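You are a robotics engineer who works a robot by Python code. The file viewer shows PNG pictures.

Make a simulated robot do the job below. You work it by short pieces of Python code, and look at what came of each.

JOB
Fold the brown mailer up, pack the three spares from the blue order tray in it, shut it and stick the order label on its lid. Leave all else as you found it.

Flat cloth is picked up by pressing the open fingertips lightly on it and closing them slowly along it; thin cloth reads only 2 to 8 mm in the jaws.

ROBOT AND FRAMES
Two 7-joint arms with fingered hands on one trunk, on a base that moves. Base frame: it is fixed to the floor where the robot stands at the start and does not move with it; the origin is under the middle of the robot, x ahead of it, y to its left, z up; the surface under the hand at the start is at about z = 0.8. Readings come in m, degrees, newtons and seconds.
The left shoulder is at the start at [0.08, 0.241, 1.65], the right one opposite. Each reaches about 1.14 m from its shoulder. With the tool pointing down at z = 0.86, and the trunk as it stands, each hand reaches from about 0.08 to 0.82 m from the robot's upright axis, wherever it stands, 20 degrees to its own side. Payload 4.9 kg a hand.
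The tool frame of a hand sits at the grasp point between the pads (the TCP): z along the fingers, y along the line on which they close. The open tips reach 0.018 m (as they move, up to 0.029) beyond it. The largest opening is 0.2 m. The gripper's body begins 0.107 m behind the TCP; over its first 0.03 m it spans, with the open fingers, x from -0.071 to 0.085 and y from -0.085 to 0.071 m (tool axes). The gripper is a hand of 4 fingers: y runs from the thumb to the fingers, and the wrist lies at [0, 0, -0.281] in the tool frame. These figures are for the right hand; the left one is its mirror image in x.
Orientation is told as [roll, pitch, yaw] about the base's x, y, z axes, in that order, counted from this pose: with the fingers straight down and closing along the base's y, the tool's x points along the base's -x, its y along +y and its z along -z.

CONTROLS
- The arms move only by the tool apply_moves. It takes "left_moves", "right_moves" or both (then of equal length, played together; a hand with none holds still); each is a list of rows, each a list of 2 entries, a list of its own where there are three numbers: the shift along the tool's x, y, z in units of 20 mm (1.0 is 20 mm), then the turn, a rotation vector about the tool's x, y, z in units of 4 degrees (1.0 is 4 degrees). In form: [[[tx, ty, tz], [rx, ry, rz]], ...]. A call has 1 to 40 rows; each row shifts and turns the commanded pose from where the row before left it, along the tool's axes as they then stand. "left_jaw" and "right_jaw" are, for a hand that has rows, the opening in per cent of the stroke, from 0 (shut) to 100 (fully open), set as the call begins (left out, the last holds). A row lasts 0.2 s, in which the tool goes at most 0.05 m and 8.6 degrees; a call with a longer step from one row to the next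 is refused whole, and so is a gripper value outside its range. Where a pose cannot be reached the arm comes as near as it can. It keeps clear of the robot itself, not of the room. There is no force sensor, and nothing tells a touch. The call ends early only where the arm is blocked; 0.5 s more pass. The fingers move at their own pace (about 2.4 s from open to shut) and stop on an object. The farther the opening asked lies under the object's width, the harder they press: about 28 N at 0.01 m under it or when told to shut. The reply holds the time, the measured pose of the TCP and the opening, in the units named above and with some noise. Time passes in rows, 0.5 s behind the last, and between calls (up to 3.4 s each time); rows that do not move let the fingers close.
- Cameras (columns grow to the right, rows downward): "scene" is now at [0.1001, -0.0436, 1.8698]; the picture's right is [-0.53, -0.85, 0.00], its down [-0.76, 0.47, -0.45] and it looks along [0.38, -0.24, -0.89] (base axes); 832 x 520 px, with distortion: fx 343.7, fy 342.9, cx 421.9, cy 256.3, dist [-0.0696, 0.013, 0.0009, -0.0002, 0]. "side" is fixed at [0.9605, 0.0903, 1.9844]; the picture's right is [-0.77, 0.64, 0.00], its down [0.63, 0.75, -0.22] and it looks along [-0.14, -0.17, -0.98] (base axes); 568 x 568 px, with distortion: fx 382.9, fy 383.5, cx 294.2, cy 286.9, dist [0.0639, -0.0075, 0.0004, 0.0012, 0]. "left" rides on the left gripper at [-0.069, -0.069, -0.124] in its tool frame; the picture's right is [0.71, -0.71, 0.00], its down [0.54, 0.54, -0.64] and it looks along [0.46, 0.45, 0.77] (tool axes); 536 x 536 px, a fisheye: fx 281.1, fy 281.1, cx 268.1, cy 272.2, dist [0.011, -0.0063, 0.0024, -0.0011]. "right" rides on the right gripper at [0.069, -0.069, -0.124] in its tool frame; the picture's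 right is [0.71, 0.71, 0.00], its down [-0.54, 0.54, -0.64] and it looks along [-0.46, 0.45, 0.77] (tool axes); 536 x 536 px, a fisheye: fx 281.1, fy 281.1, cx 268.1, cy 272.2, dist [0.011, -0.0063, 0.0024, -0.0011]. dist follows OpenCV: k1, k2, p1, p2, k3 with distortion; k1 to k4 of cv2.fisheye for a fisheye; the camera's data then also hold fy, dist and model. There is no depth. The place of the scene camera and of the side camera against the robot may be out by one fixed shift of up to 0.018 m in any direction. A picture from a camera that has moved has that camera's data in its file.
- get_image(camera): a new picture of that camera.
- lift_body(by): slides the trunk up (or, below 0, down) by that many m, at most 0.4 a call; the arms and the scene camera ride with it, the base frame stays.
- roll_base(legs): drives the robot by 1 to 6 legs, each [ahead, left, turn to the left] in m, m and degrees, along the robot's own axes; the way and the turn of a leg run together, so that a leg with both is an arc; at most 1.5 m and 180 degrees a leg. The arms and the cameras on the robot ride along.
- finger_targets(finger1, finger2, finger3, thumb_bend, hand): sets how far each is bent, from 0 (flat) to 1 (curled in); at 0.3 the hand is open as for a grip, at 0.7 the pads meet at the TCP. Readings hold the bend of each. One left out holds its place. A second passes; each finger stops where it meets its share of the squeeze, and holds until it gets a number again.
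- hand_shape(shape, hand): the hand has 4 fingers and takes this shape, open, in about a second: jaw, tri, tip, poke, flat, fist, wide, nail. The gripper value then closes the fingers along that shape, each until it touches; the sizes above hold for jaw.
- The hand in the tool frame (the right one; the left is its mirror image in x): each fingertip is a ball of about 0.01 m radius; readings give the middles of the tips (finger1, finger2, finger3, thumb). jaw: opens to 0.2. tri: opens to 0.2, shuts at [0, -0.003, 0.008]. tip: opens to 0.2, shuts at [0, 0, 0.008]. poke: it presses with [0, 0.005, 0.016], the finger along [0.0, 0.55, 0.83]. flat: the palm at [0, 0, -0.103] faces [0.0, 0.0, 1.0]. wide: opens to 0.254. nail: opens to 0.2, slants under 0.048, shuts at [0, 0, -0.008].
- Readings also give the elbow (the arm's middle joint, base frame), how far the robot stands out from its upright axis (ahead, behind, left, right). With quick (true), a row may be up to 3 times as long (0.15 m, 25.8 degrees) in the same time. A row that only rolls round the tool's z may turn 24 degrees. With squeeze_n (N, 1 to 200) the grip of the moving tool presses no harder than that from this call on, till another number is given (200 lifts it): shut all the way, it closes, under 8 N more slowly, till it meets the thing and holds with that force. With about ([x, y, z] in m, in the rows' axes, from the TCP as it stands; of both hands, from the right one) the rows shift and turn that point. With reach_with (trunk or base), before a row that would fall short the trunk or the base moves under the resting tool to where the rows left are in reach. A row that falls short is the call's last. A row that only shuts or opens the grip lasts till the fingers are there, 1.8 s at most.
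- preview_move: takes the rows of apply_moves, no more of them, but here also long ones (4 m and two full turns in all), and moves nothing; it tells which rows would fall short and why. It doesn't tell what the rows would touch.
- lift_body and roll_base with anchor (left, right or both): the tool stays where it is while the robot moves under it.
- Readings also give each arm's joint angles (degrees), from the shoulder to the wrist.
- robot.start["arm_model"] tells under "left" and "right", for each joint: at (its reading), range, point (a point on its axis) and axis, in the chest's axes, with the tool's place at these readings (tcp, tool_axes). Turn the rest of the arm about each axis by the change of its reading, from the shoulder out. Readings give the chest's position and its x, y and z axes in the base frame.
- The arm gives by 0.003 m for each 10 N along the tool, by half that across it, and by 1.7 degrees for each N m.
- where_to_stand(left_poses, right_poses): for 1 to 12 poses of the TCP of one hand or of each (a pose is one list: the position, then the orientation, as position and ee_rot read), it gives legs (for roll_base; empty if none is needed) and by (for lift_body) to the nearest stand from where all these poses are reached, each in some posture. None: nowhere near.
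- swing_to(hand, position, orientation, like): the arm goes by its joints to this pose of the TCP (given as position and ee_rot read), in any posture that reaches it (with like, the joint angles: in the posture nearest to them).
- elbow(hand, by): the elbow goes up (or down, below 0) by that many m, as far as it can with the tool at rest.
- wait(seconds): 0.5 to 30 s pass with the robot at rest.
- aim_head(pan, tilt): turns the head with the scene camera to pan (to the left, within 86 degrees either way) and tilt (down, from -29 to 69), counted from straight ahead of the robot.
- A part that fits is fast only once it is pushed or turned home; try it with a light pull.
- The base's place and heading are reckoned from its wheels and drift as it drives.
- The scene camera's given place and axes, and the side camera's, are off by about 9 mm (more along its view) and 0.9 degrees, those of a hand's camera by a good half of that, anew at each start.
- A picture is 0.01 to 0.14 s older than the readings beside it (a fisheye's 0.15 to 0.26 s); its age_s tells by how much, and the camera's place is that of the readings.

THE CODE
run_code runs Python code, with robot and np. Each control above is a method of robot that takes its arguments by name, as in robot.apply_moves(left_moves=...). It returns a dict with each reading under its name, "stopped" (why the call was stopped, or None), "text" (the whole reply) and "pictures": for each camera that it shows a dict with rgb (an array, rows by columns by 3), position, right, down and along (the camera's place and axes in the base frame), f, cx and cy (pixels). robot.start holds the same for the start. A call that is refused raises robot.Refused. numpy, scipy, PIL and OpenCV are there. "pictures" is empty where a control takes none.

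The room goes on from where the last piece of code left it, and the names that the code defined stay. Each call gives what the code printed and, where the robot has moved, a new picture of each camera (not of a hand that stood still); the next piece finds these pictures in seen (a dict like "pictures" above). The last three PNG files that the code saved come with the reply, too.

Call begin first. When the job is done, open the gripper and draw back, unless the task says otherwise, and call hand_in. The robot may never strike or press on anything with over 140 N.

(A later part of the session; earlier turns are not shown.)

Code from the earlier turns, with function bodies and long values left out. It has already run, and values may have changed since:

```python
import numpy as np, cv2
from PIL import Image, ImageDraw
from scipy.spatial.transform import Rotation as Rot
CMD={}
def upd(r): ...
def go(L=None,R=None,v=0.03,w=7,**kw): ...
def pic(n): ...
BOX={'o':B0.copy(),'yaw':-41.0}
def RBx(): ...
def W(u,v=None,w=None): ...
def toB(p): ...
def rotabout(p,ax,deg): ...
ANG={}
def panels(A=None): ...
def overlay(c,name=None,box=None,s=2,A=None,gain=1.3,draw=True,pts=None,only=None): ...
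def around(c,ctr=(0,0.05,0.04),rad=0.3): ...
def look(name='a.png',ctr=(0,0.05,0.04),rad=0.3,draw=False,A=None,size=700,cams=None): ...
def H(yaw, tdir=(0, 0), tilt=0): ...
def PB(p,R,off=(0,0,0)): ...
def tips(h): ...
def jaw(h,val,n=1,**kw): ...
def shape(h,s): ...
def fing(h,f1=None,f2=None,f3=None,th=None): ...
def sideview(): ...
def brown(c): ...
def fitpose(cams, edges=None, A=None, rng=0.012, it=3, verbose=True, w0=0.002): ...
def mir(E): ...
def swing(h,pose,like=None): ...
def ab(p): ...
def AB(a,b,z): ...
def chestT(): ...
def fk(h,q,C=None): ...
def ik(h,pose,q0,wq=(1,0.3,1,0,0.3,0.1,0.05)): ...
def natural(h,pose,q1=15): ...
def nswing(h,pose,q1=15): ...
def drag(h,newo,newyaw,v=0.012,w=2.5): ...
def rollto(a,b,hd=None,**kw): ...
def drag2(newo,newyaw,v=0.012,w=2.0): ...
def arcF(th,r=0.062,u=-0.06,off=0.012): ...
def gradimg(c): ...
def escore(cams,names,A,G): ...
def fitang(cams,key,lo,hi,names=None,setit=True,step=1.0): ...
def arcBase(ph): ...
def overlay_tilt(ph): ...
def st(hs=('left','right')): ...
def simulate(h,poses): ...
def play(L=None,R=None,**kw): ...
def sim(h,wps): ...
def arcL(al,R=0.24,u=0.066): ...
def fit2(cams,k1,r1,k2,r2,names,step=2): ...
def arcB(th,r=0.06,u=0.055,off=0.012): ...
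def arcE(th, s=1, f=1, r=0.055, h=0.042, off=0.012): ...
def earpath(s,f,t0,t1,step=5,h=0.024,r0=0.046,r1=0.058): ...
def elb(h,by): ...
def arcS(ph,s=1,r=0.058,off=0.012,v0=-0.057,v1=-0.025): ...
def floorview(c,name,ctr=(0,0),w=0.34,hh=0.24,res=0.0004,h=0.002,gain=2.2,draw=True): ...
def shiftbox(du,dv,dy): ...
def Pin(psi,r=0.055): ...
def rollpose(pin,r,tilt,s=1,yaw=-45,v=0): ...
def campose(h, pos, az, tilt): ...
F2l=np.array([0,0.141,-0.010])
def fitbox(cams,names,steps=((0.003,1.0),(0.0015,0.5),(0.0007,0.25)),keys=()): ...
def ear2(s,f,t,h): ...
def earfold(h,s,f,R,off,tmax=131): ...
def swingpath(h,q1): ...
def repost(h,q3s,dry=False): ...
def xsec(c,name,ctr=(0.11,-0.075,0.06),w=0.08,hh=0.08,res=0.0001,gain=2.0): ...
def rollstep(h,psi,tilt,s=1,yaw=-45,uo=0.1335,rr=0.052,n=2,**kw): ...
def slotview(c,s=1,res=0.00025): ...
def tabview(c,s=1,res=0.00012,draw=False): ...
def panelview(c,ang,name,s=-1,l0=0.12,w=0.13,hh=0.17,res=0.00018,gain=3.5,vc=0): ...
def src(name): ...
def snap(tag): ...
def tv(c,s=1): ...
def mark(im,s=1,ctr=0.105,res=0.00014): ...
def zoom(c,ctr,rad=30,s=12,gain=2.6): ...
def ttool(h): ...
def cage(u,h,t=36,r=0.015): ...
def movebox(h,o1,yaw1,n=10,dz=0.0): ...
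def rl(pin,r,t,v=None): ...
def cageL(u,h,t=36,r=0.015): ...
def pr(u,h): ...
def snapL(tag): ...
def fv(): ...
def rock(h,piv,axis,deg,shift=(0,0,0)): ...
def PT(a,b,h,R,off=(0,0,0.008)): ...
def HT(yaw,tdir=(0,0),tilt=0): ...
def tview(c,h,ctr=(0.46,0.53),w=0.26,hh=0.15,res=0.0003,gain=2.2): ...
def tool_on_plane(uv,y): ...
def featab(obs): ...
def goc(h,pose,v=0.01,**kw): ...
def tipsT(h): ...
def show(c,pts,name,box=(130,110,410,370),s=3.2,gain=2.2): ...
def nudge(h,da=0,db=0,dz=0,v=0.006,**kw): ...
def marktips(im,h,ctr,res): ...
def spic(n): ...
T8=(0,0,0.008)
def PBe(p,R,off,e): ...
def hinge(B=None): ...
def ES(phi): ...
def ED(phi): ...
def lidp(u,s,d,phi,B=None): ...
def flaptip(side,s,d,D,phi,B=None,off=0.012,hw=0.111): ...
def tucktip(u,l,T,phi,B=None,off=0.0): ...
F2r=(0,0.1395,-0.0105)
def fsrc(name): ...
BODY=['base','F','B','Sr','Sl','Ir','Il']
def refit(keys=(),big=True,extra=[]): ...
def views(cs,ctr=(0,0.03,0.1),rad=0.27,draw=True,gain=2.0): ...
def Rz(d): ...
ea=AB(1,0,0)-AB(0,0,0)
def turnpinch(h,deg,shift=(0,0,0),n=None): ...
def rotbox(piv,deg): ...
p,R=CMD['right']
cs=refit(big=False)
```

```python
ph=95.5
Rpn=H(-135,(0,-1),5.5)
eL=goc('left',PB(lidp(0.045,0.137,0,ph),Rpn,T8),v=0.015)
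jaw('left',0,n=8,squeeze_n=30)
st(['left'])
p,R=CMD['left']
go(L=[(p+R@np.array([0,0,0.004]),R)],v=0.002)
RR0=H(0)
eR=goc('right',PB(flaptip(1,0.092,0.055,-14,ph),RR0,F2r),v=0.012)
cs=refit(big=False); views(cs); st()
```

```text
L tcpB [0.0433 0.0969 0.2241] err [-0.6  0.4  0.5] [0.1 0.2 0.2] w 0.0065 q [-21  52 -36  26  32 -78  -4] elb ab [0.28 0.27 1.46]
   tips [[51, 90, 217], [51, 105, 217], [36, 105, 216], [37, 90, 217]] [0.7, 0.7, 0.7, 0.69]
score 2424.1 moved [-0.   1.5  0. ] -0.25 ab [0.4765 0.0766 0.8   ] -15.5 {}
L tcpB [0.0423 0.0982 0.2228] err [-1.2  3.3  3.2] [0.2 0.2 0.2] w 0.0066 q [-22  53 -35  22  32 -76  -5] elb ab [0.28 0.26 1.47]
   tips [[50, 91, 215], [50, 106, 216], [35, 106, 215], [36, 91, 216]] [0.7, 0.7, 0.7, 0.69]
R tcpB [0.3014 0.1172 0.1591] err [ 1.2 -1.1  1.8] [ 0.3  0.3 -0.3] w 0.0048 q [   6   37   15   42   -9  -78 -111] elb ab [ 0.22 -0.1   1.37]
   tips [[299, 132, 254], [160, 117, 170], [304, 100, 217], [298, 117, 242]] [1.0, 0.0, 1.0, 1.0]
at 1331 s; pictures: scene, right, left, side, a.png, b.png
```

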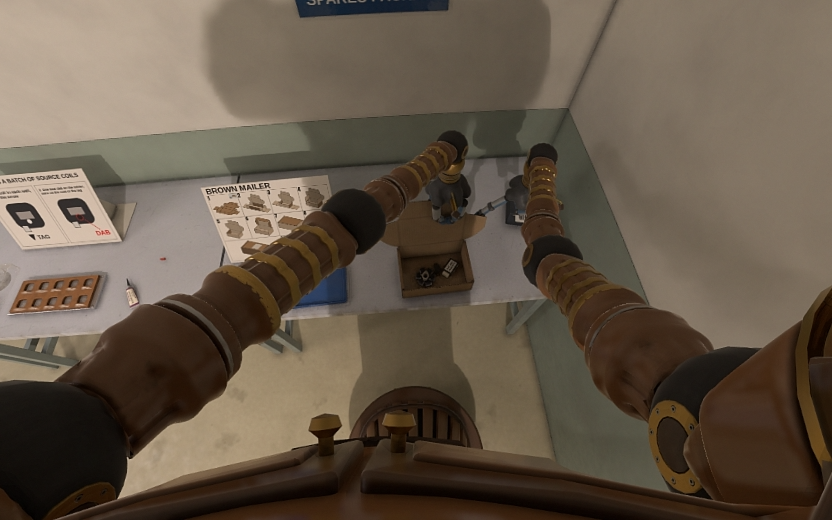

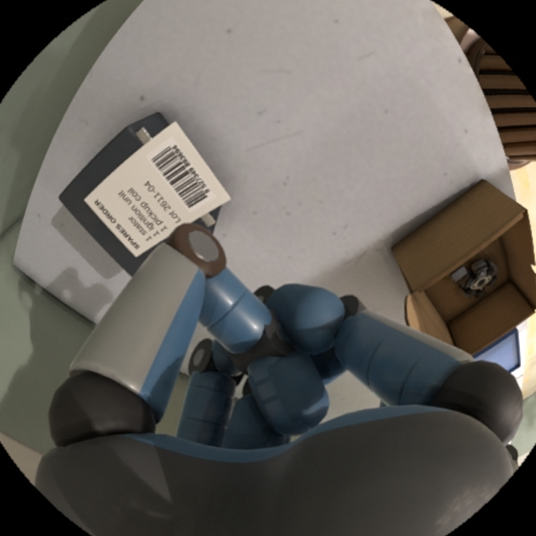

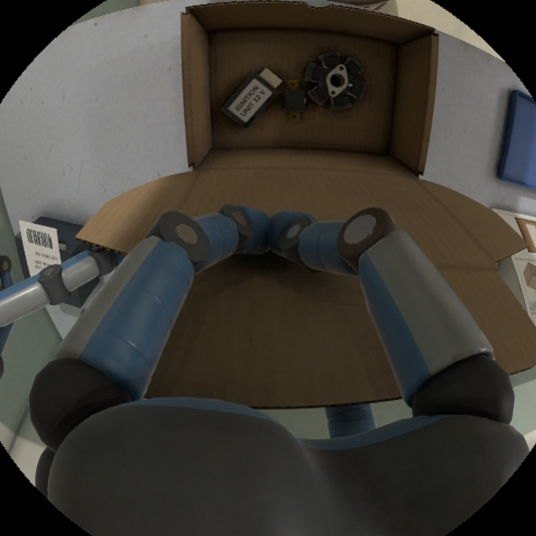

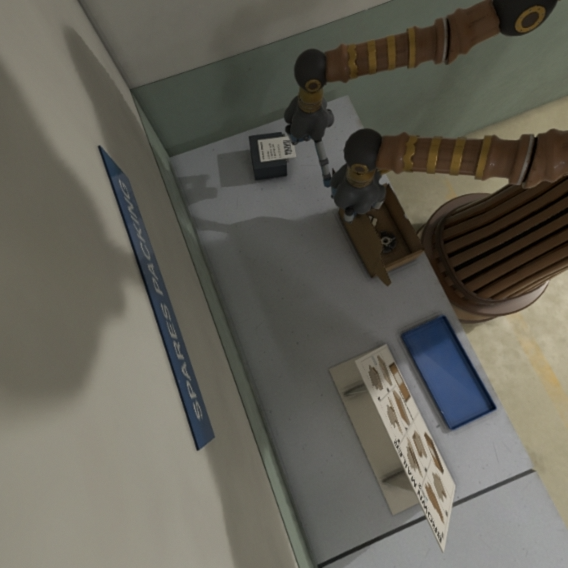

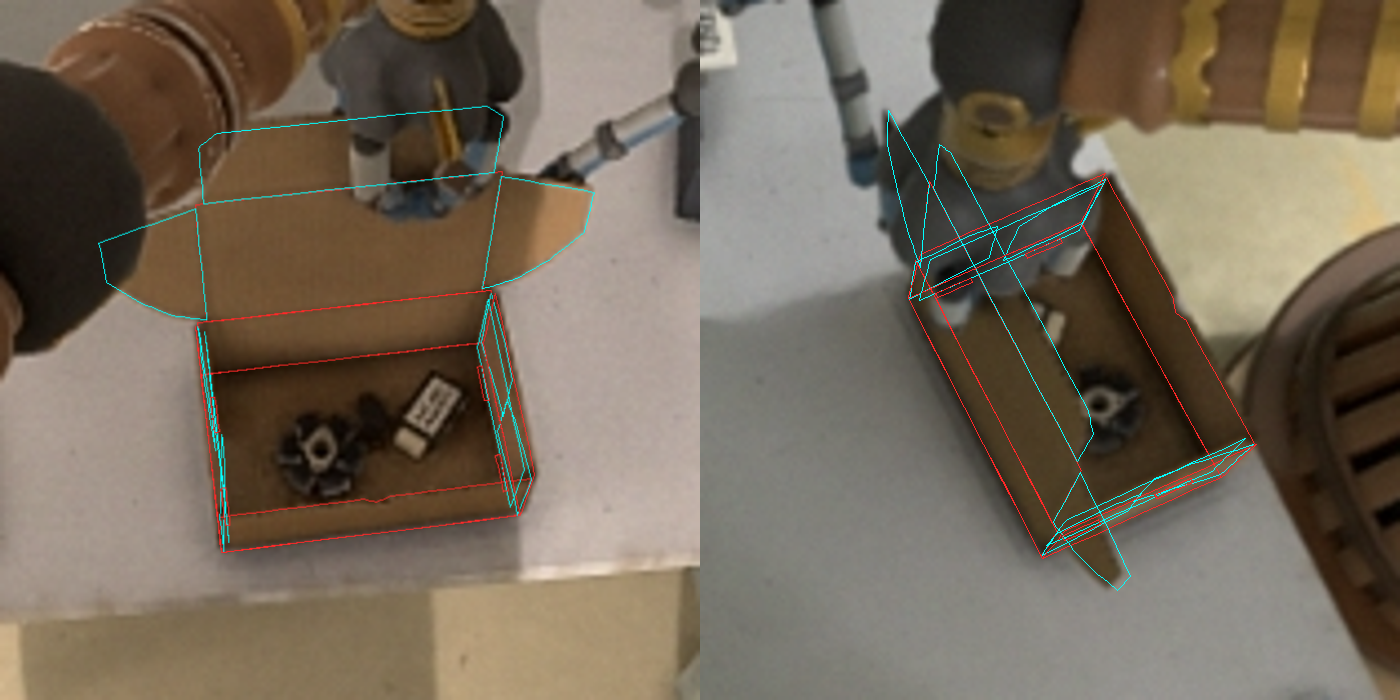

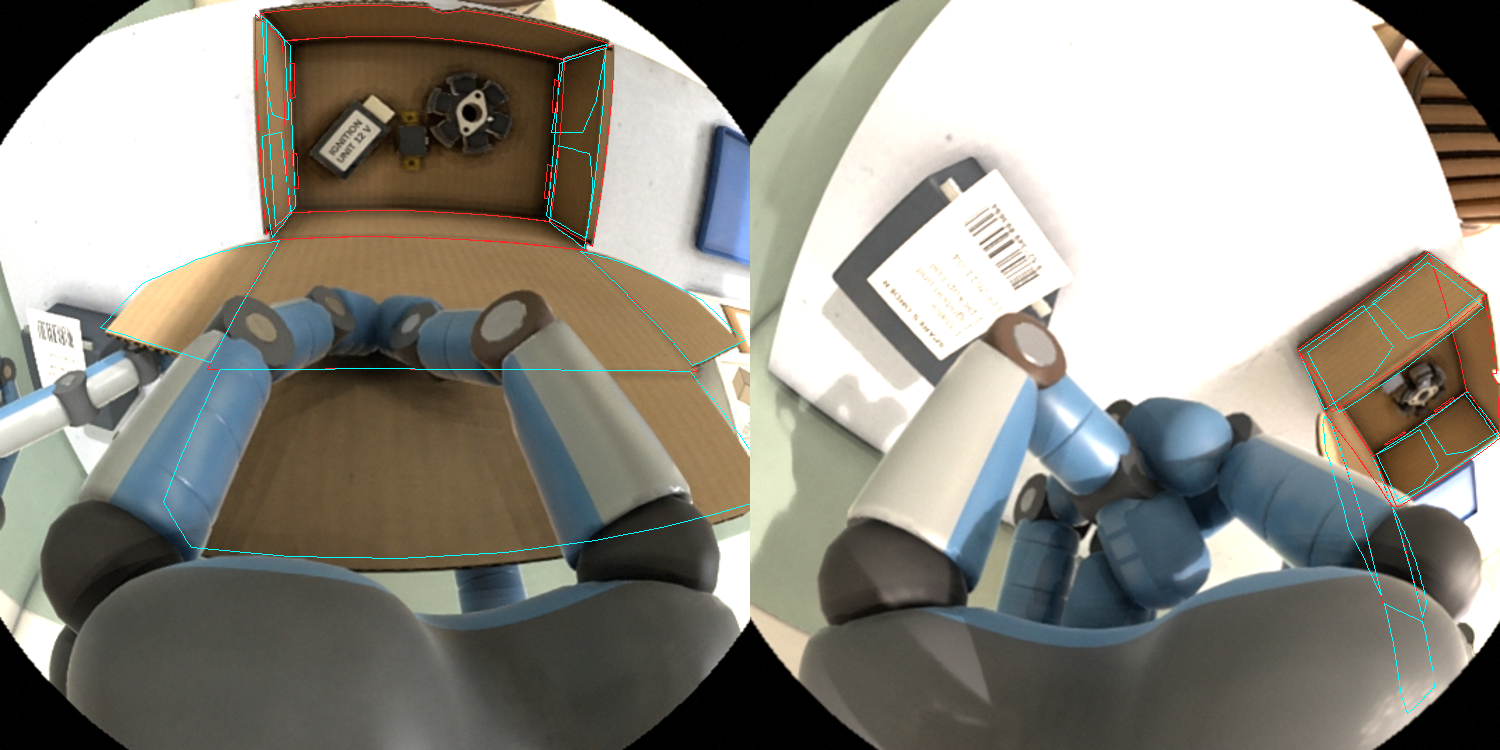

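```python
ph=96.0
play(R=[PBe(flaptip(1,0.092,0.055,D,ph),RR0,F2r,eR) for D in range(-7,57,7)],tol=0.03)
ANG['Dr']=56
cs=refit(big=False); fitang(cs,'Dr',20,80); views(cs); st()
```

```text
score 2318.4 moved [0. 0. 0.] 0.0 ab [0.4765 0.0766 0.8   ] -15.5 {}
Dr [(60.0, 132.0), (35.0, 89.4), (22.0, 68.7)] med 89.1
L tcpB [0.0424 0.0978 0.2229] err [-1.1  2.9  3.3] [0.2 0.2 0.2] w 0.0066 q [-22  53 -35  23  32 -77  -5] elb ab [0.28 0.26 1.46]
   tips [[50, 91, 216], [50, 105, 216], [35, 106, 215], [36, 91, 216]] [0.7, 0.7, 0.7, 0.69]
R tcpB [0.2915 0.0552 0.1656] err [ 0.5 -1.2  2. ] [ 0.3  0.2 -0.3] w 0.0049 q [   2   25   18   63   -7  -86 -113] elb ab [ 0.15 -0.07  1.31]
   tips [[289, 70, 261], [151, 52, 176], [294, 38, 223], [288, 55, 248]] [1.0, 0.0, 1.0, 1.0]
at 1334 s; pictures: scene, right, side, a.png, b.png
```

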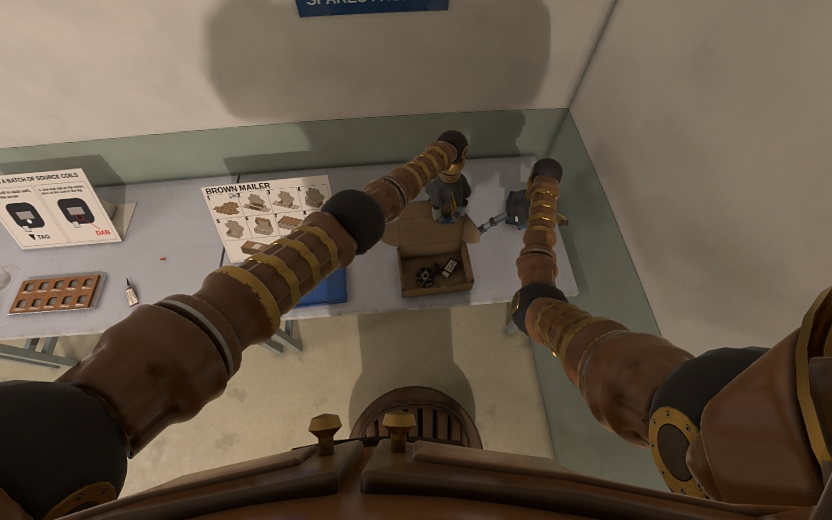

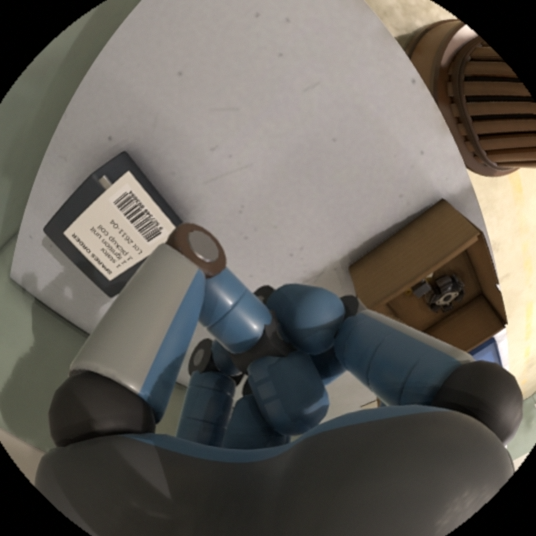

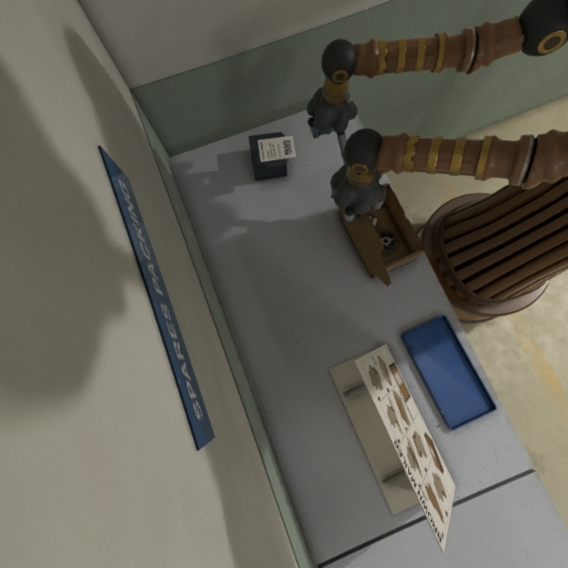

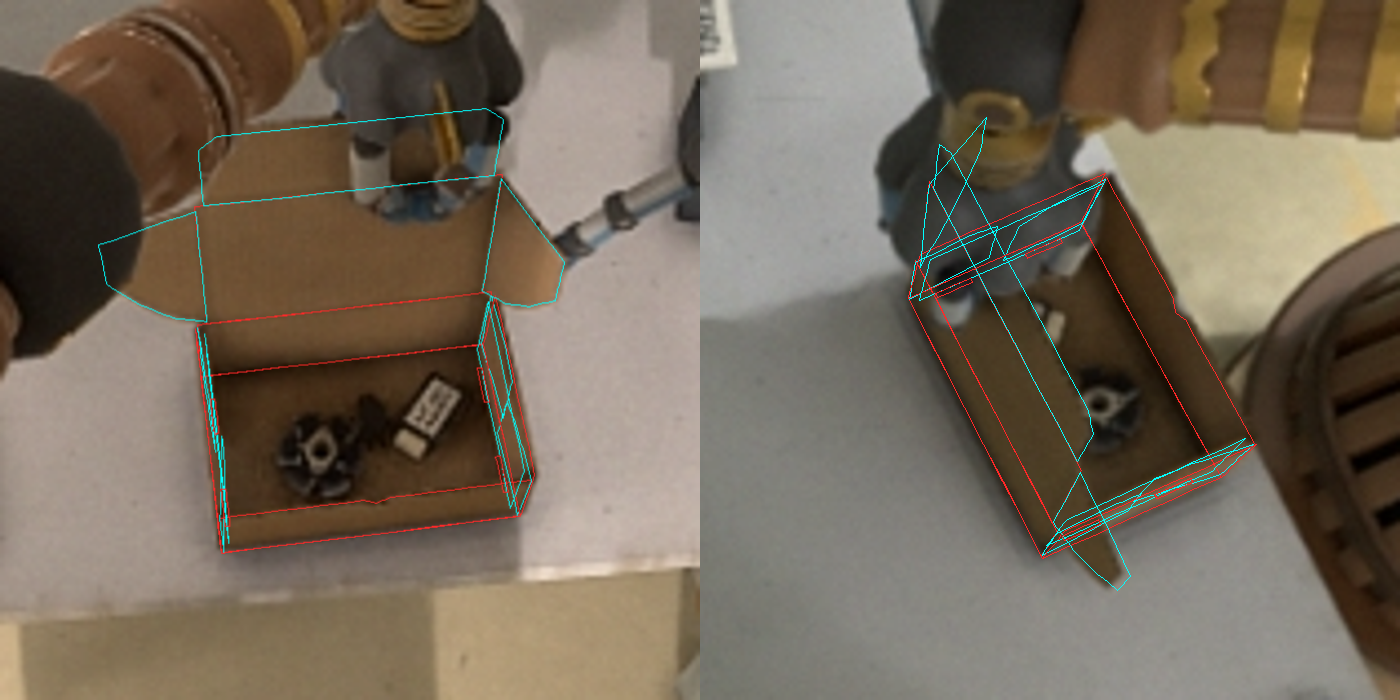

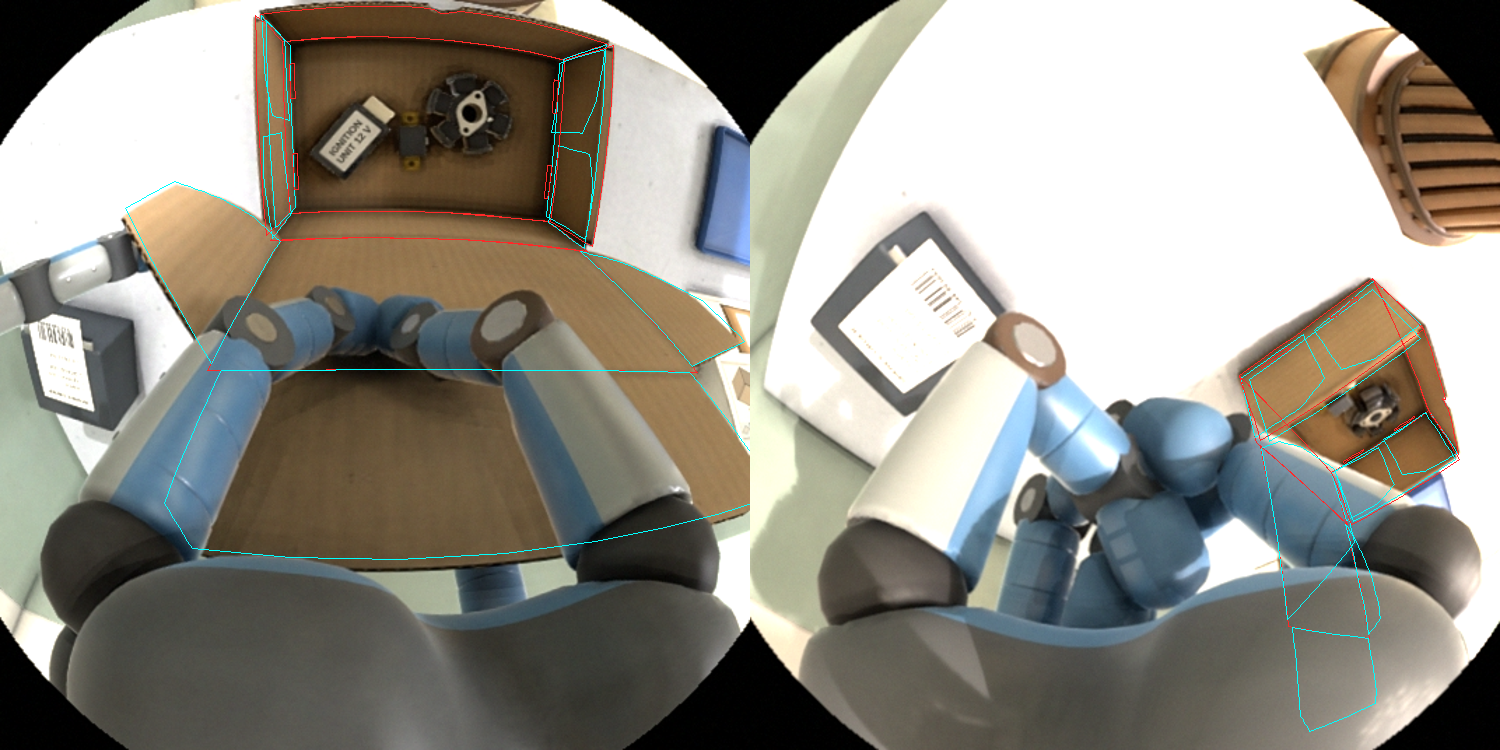

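```python
play(R=[PBe(flaptip(1,0.092,0.055,D,ph),RR0,F2r,eR) for D in (63,70,77,84,88,92)],tol=0.03)
ANG['Dr']=95
cs1=refit(big=False); fitang(cs1,'Dr',70,115); st(['right'])
im1=overlay(cs1[2],None,s=1.4,gain=2.0)
play(R=[PBe(flaptip(1,0.092,0.055,D,ph),RR0,F2r,eR) for D in (84,77,70,63,56,49,42,35,28)],tol=0.03)
cs=refit(big=False); fitang(cs,'Dr',20,100); views(cs); st()
Image.fromarray(im1).save('c.png')
```

```text
score 2293.2 moved [0. 0. 0.] 0.0 ab [0.4765 0.0766 0.8   ] -15.5 {}
Dr [(94.0, 135.5), (104.0, 118.9), (74.0, 96.1)] med 110.1
R tcpB [0.26   0.0385 0.1678] err [-0.3 -1.5  2.4] [0.2 0.2 0.2] w 0.0049 q [   0   21   17   69   -6  -89 -110] elb ab [ 0.12 -0.06  1.3 ]
   tips [[257, 54, 263], [121, 37, 176], [262, 20, 226], [257, 39, 250]] [1.0, 0.07, 1.0, 1.0]
score 2328.2 moved [0. 0. 0.] 0.0 ab [0.4765 0.0766 0.8   ] -15.5 {}
Dr [(63.0, 118.9), (35.0, 83.0), (96.0, 73.1)] med 72.6
L tcpB [0.0425 0.0979 0.2229] err [-1.   3.1  3.3] [0.2 0.2 0.1] w 0.0066 q [-22  53 -35  23  32 -76  -5] elb ab [0.28 0.26 1.46]
   tips [[50, 91, 216], [50, 106, 216], [35, 105, 216], [36, 91, 216]] [0.7, 0.7, 0.7, 0.69]
R tcpB [0.3045 0.0791 0.1622] err [ 0.  -0.8  1. ] [0.1 0.2 0.1] w 0.0046 q [   5   30   17   55   -8  -83 -114] elb ab [ 0.18 -0.09  1.34]
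   tips [[302, 96, 256], [166, 78, 173], [306, 61, 220], [301, 78, 246]] [1.0, 0.07, 1.0, 1.0]
at 1340 s; pictures: scene, right, side, a.png, b.png, c.png
```

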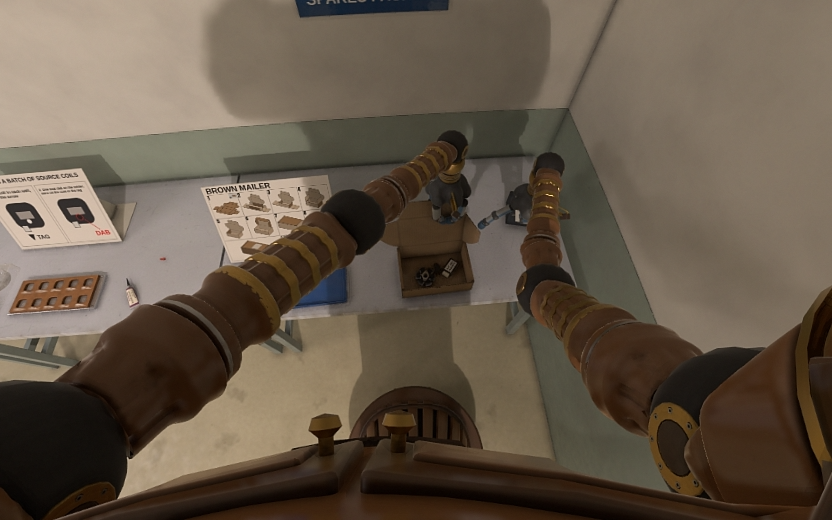

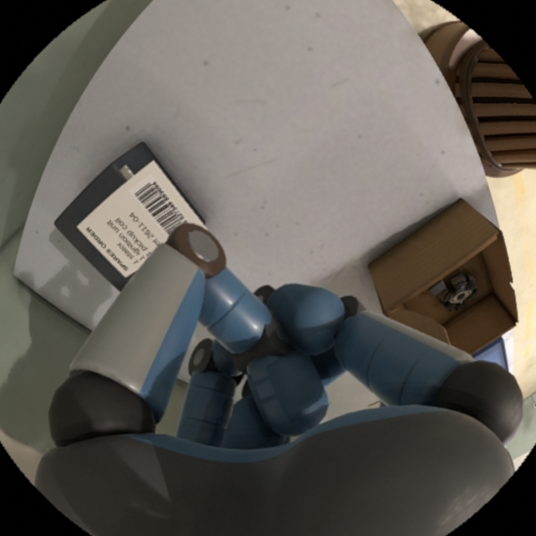

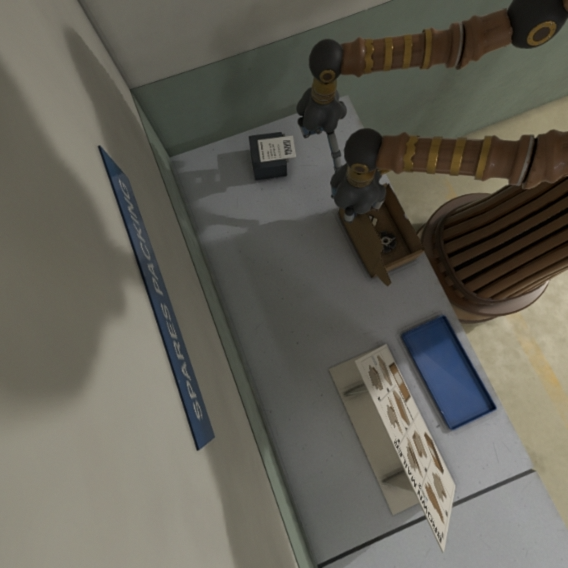

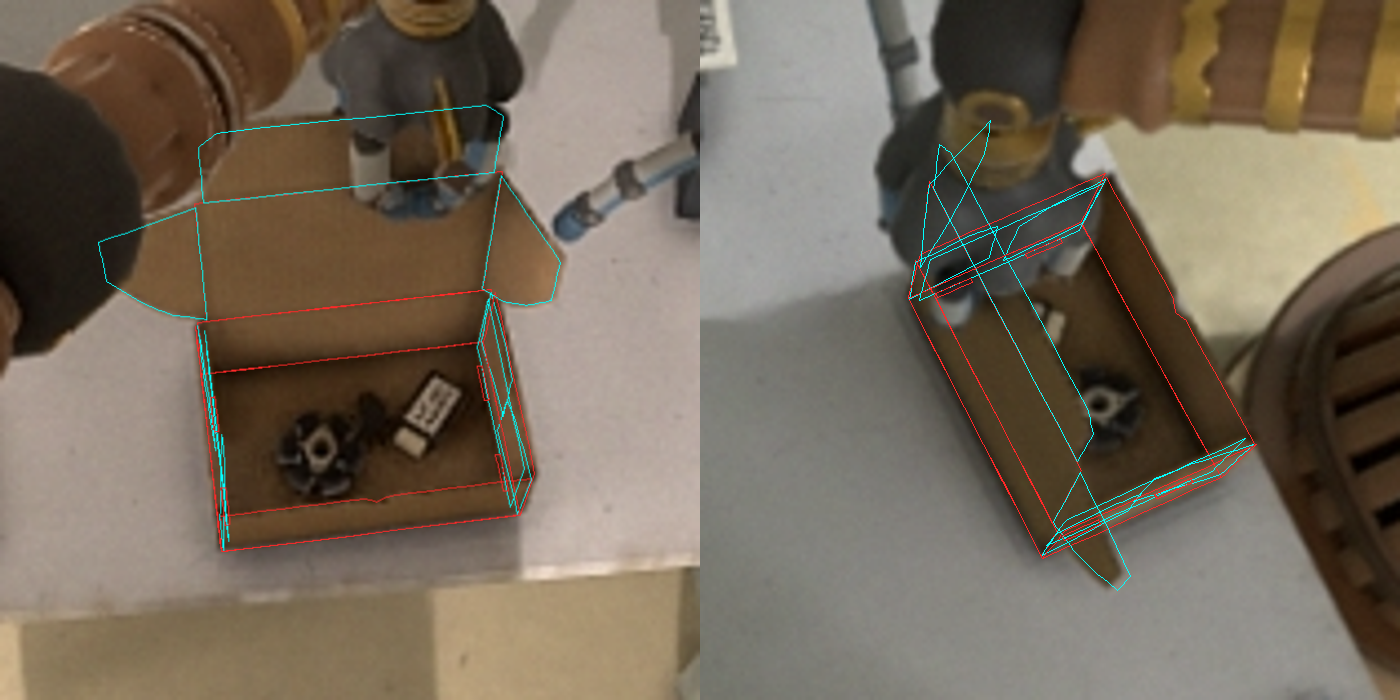

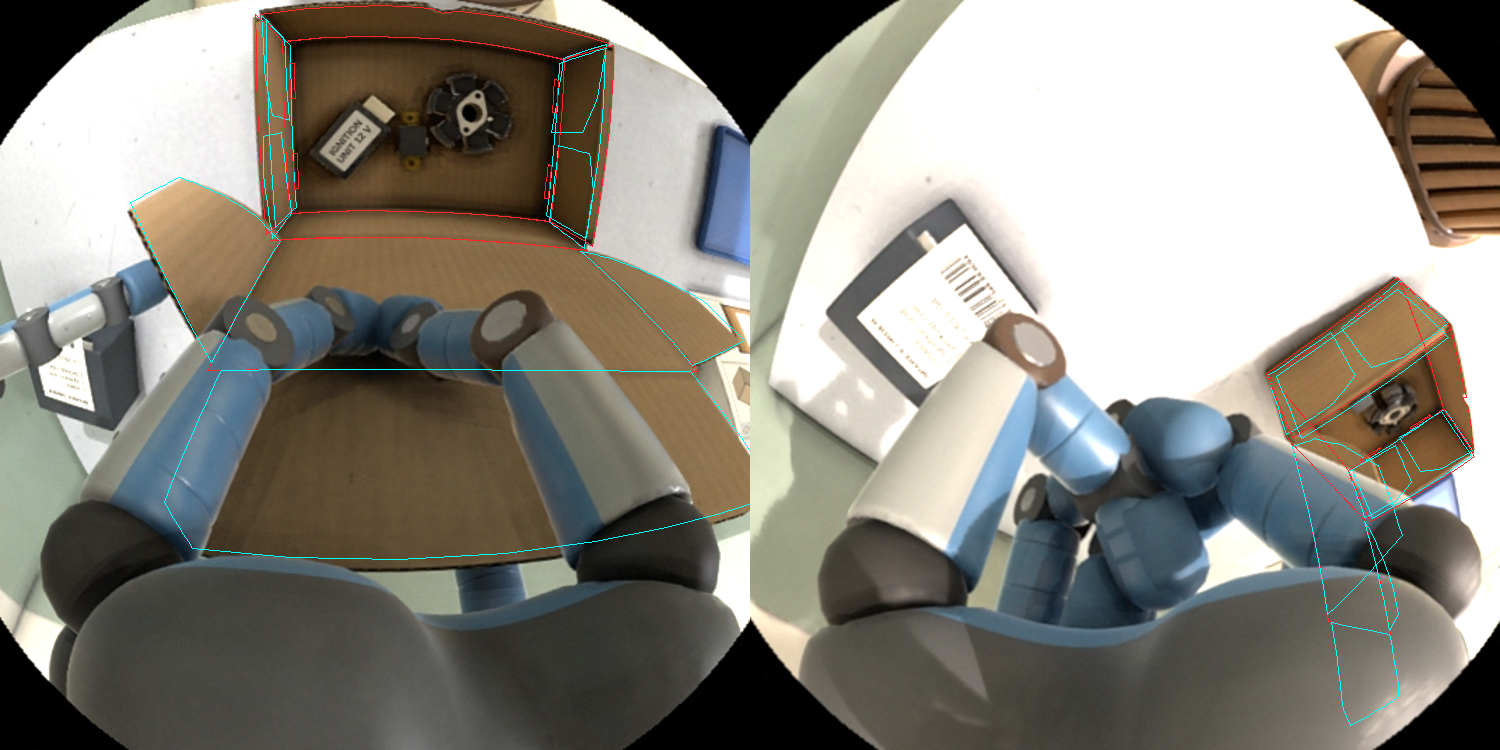

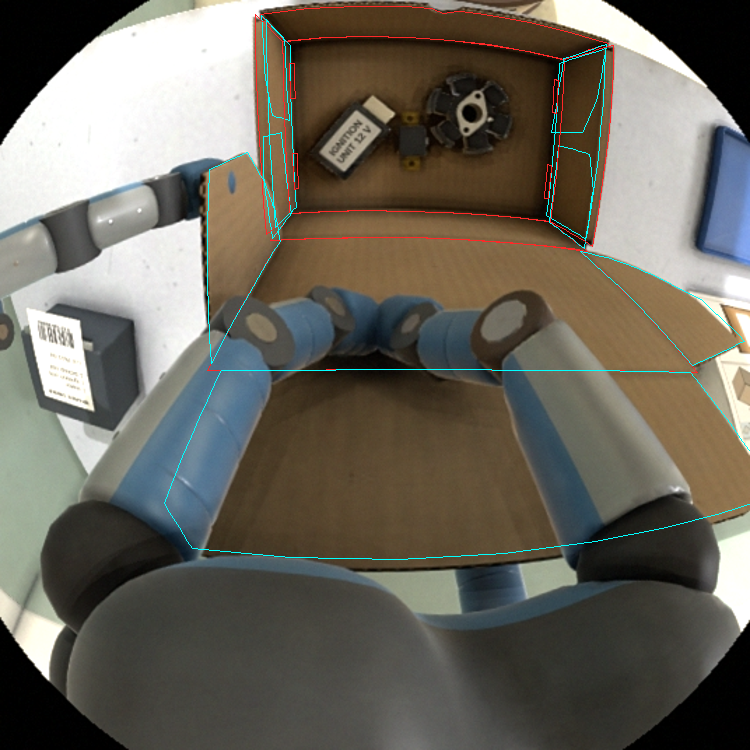

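```python
p,R=CMD['left']
go(L=[(p-R@np.array([0,0,0.004]),R)],v=0.002)
jaw('left',24,n=5)
p,R=CMD['left']
up=np.array([0,0,1.])
pr,Rr=CMD['right']
go(L=[(p-R@np.array([0,0,0.115]),R)],R=[(pr+up*0.17+RBx()@np.array([0.0,0.01,0]),Rr)],v=0.02)
RL0=H(-180)
go(L=[PB((-0.30,0.09,0.35),RL0)],v=0.03)
shape('left','fist'); fing('left',f2=0.0)
shape('right','jaw'); jaw('right',24,n=6)
Rpr=H(-45,(0,-1),5.5)
go(R=[PB(lidp(-0.045,0.26,0,95.5),Rpr,T8)],v=0.03)
cs=refit(big=False); fitang(cs,'L',-15,15,['L','T','Dr','Dl'],step=0.5); fitang(cs,'Dr',20,100); views(cs); st()
```

```text
score 1997.1 moved [-2.2  0.8  0. ] 0.5 ab [0.4772 0.0789 0.8   ] -15.0 {}
L [(-2.0, 651.3), (15.0, 349.2), (10.5, 340.8)] med 336.9
Dr [(64.0, 177.9), (34.0, 100.1), (94.0, 94.7)] med 95.6
L tcpB [-0.3026  0.0913  0.3522] err [-5.6 -0.5  2.2] [0.2 0.1 0.1] w 0.0016 q [  35   31  -54   92   26 -109  -61] elb ab [0.18 0.55 1.34]
   tips [[-298, 105, 444], [-164, 91, 361], [-308, 70, 418], [-292, 91, 440]] [1.0, 0.11, 1.0, 1.0]
R tcpB [-0.0405  0.1111  0.3493] err [1.3 1.9 1.7] [-0.2  0.1 -0.1] w 0.0475 q [ -29   36   22   71  -13 -110  -42] elb ab [0.2  0.08 1.37]
   tips [[-64, 87, 342], [-64, 134, 339], [-16, 134, 339], [-17, 87, 344]] [0.6, 0.61, 0.6, 0.6]
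at 1362 s; pictures: scene, right, left, side, a.png, b.png
```

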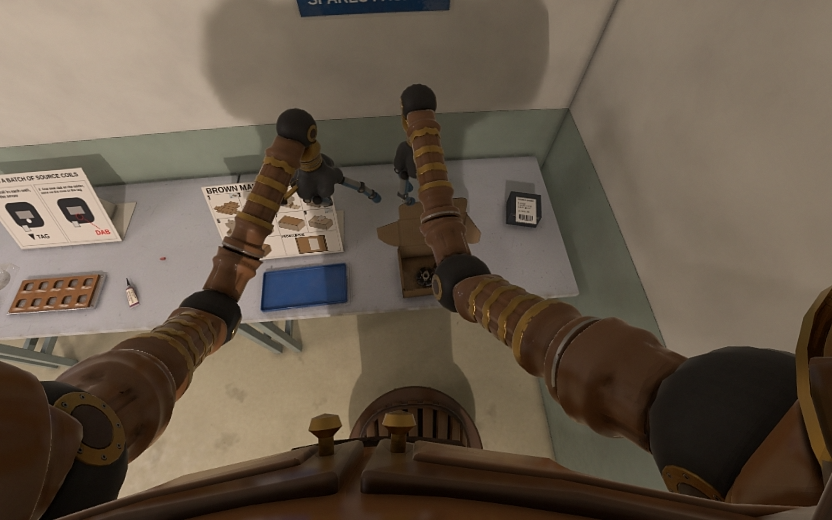

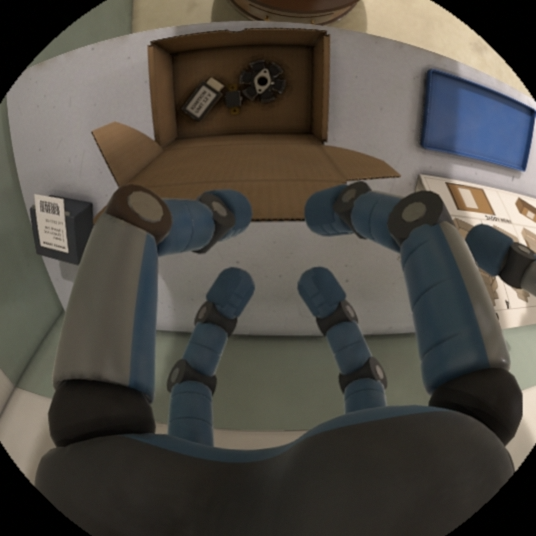

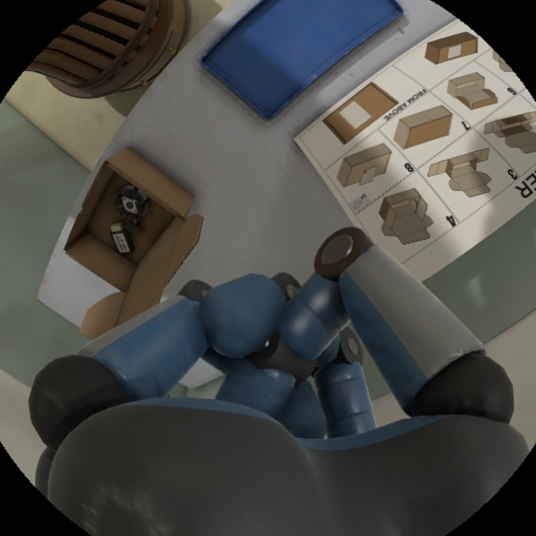

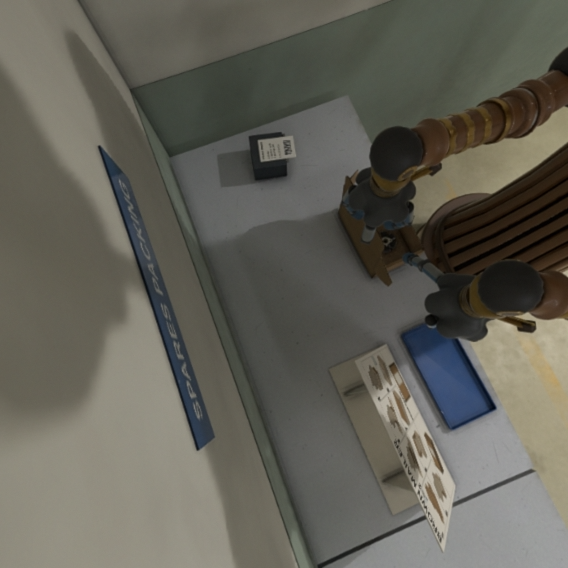

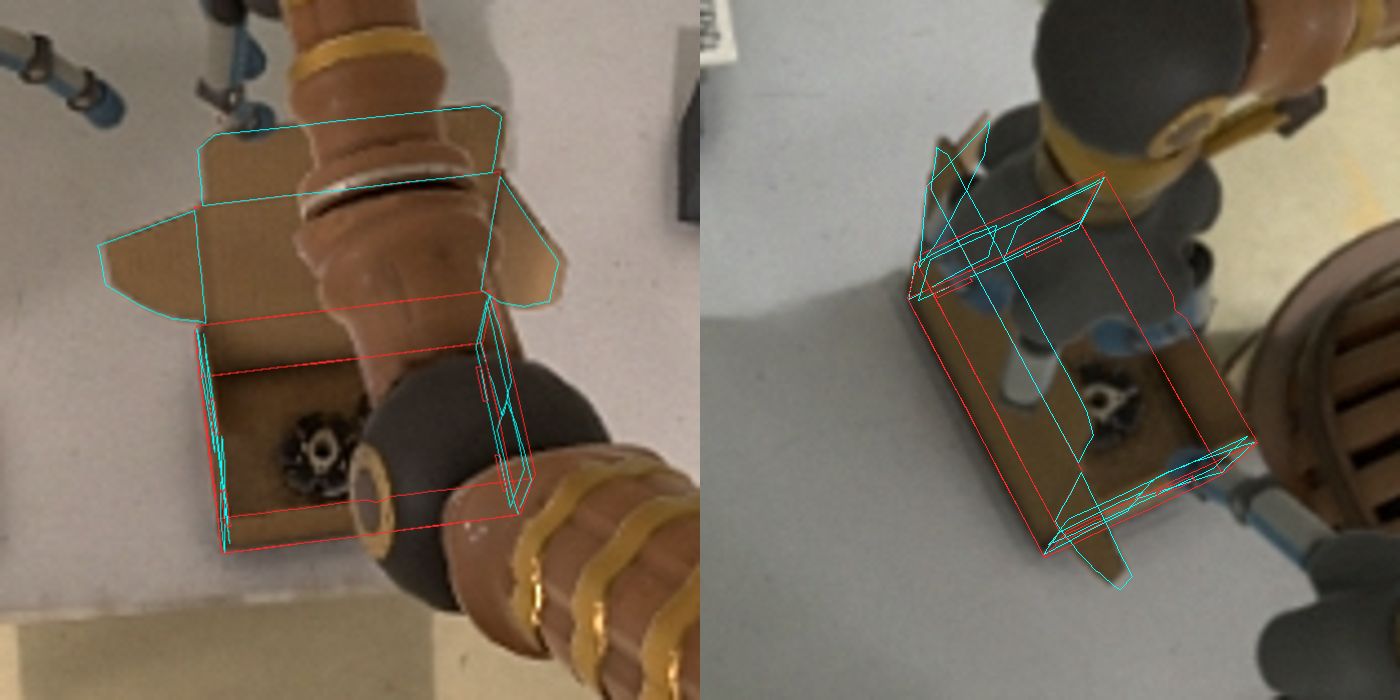

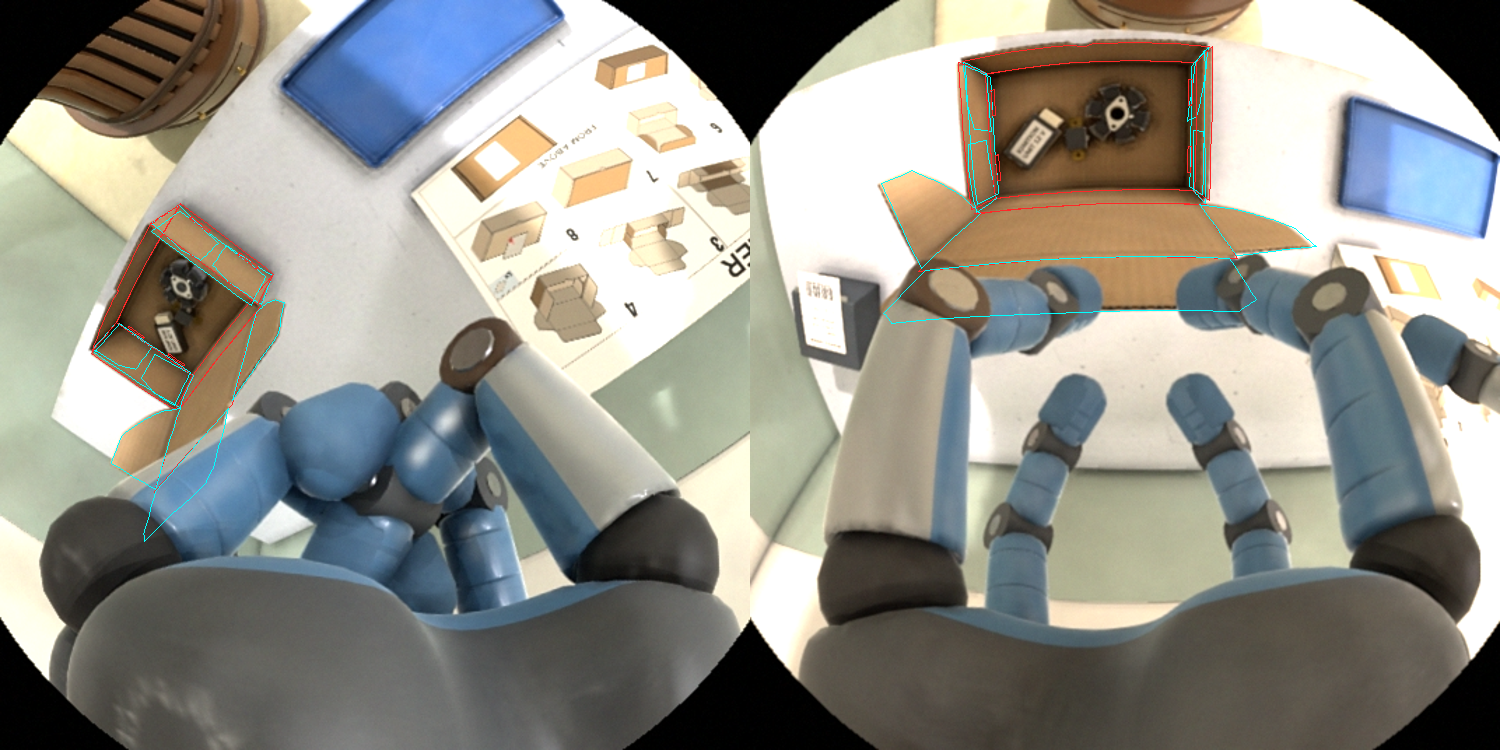

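```python
shiftbox(0.0011,-0.0004,-0.25)
ph=95.5
Rpr=H(-45,(0,-1),5.5); RL0=H(-180)
go(R=[PB(lidp(-0.045,0.16,0,ph),Rpr,T8)],v=0.02)
eR=goc('right',PB(lidp(-0.045,0.137,0,ph),Rpr,T8),v=0.01)
jaw('right',0,n=8,squeeze_n=30)
st(['right'])
p,R=CMD['right']
go(R=[(p+R@np.array([0,0,0.004]),R)],v=0.002)
go(L=[PB(flaptip(-1,0.25,0.06,-20,ph),RL0,F2l),PB(flaptip(-1,0.10,0.055,-18,ph),RL0,F2l)],v=0.02)
eL=goc('left',PB(flaptip(-1,0.092,0.055,-14,ph),RL0,F2l),v=0.012)
cs=[spic('scene'),pic('side'),pic('left'),pic('right')]; views(cs); st()
```

```text
{'o': array([ 0.47771848, -0.07256701,  0.8       ]), 'yaw': np.float64(-15.25)} [0.47689819 0.07777558 0.8       ]
R tcpB [-0.0446  0.0988  0.2251] err [0.1 0.1 1.4] [0.2 0.1 0.2] w 0.0078 q [-28  33  22  58 -11 -95 -40] elb ab [0.18 0.06 1.35]
   tips [[-51, 91, 220], [-52, 106, 218], [-38, 107, 217], [-36, 91, 219]] [0.7, 0.7, 0.7, 0.68]
L tcpB [-0.3029  0.1161  0.1596] err [-2.2 -2.2  1.3] [ 0.2  0.2 -0.1] w 0.0018 q [ 27  31 -54  62  24 -82 -66] elb ab [0.19 0.52 1.33]
   tips [[-298, 131, 251], [-165, 116, 168], [-308, 95, 226], [-292, 115, 248]] [1.0, 0.11, 1.0, 1.0]
R tcpB [-0.0459  0.0971  0.2236] err [-1.2 -1.2  3.9] [0.3 0.1 0.2] w 0.0087 q [-28  33  22  58 -11 -94 -40] elb ab [0.18 0.06 1.35]
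   tips [[-53, 90, 217], [-54, 105, 217], [-39, 105, 216], [-38, 90, 218]] [0.7, 0.7, 0.7, 0.68]
at 1375 s; pictures: scene, right, left, side, a.png, b.png
```

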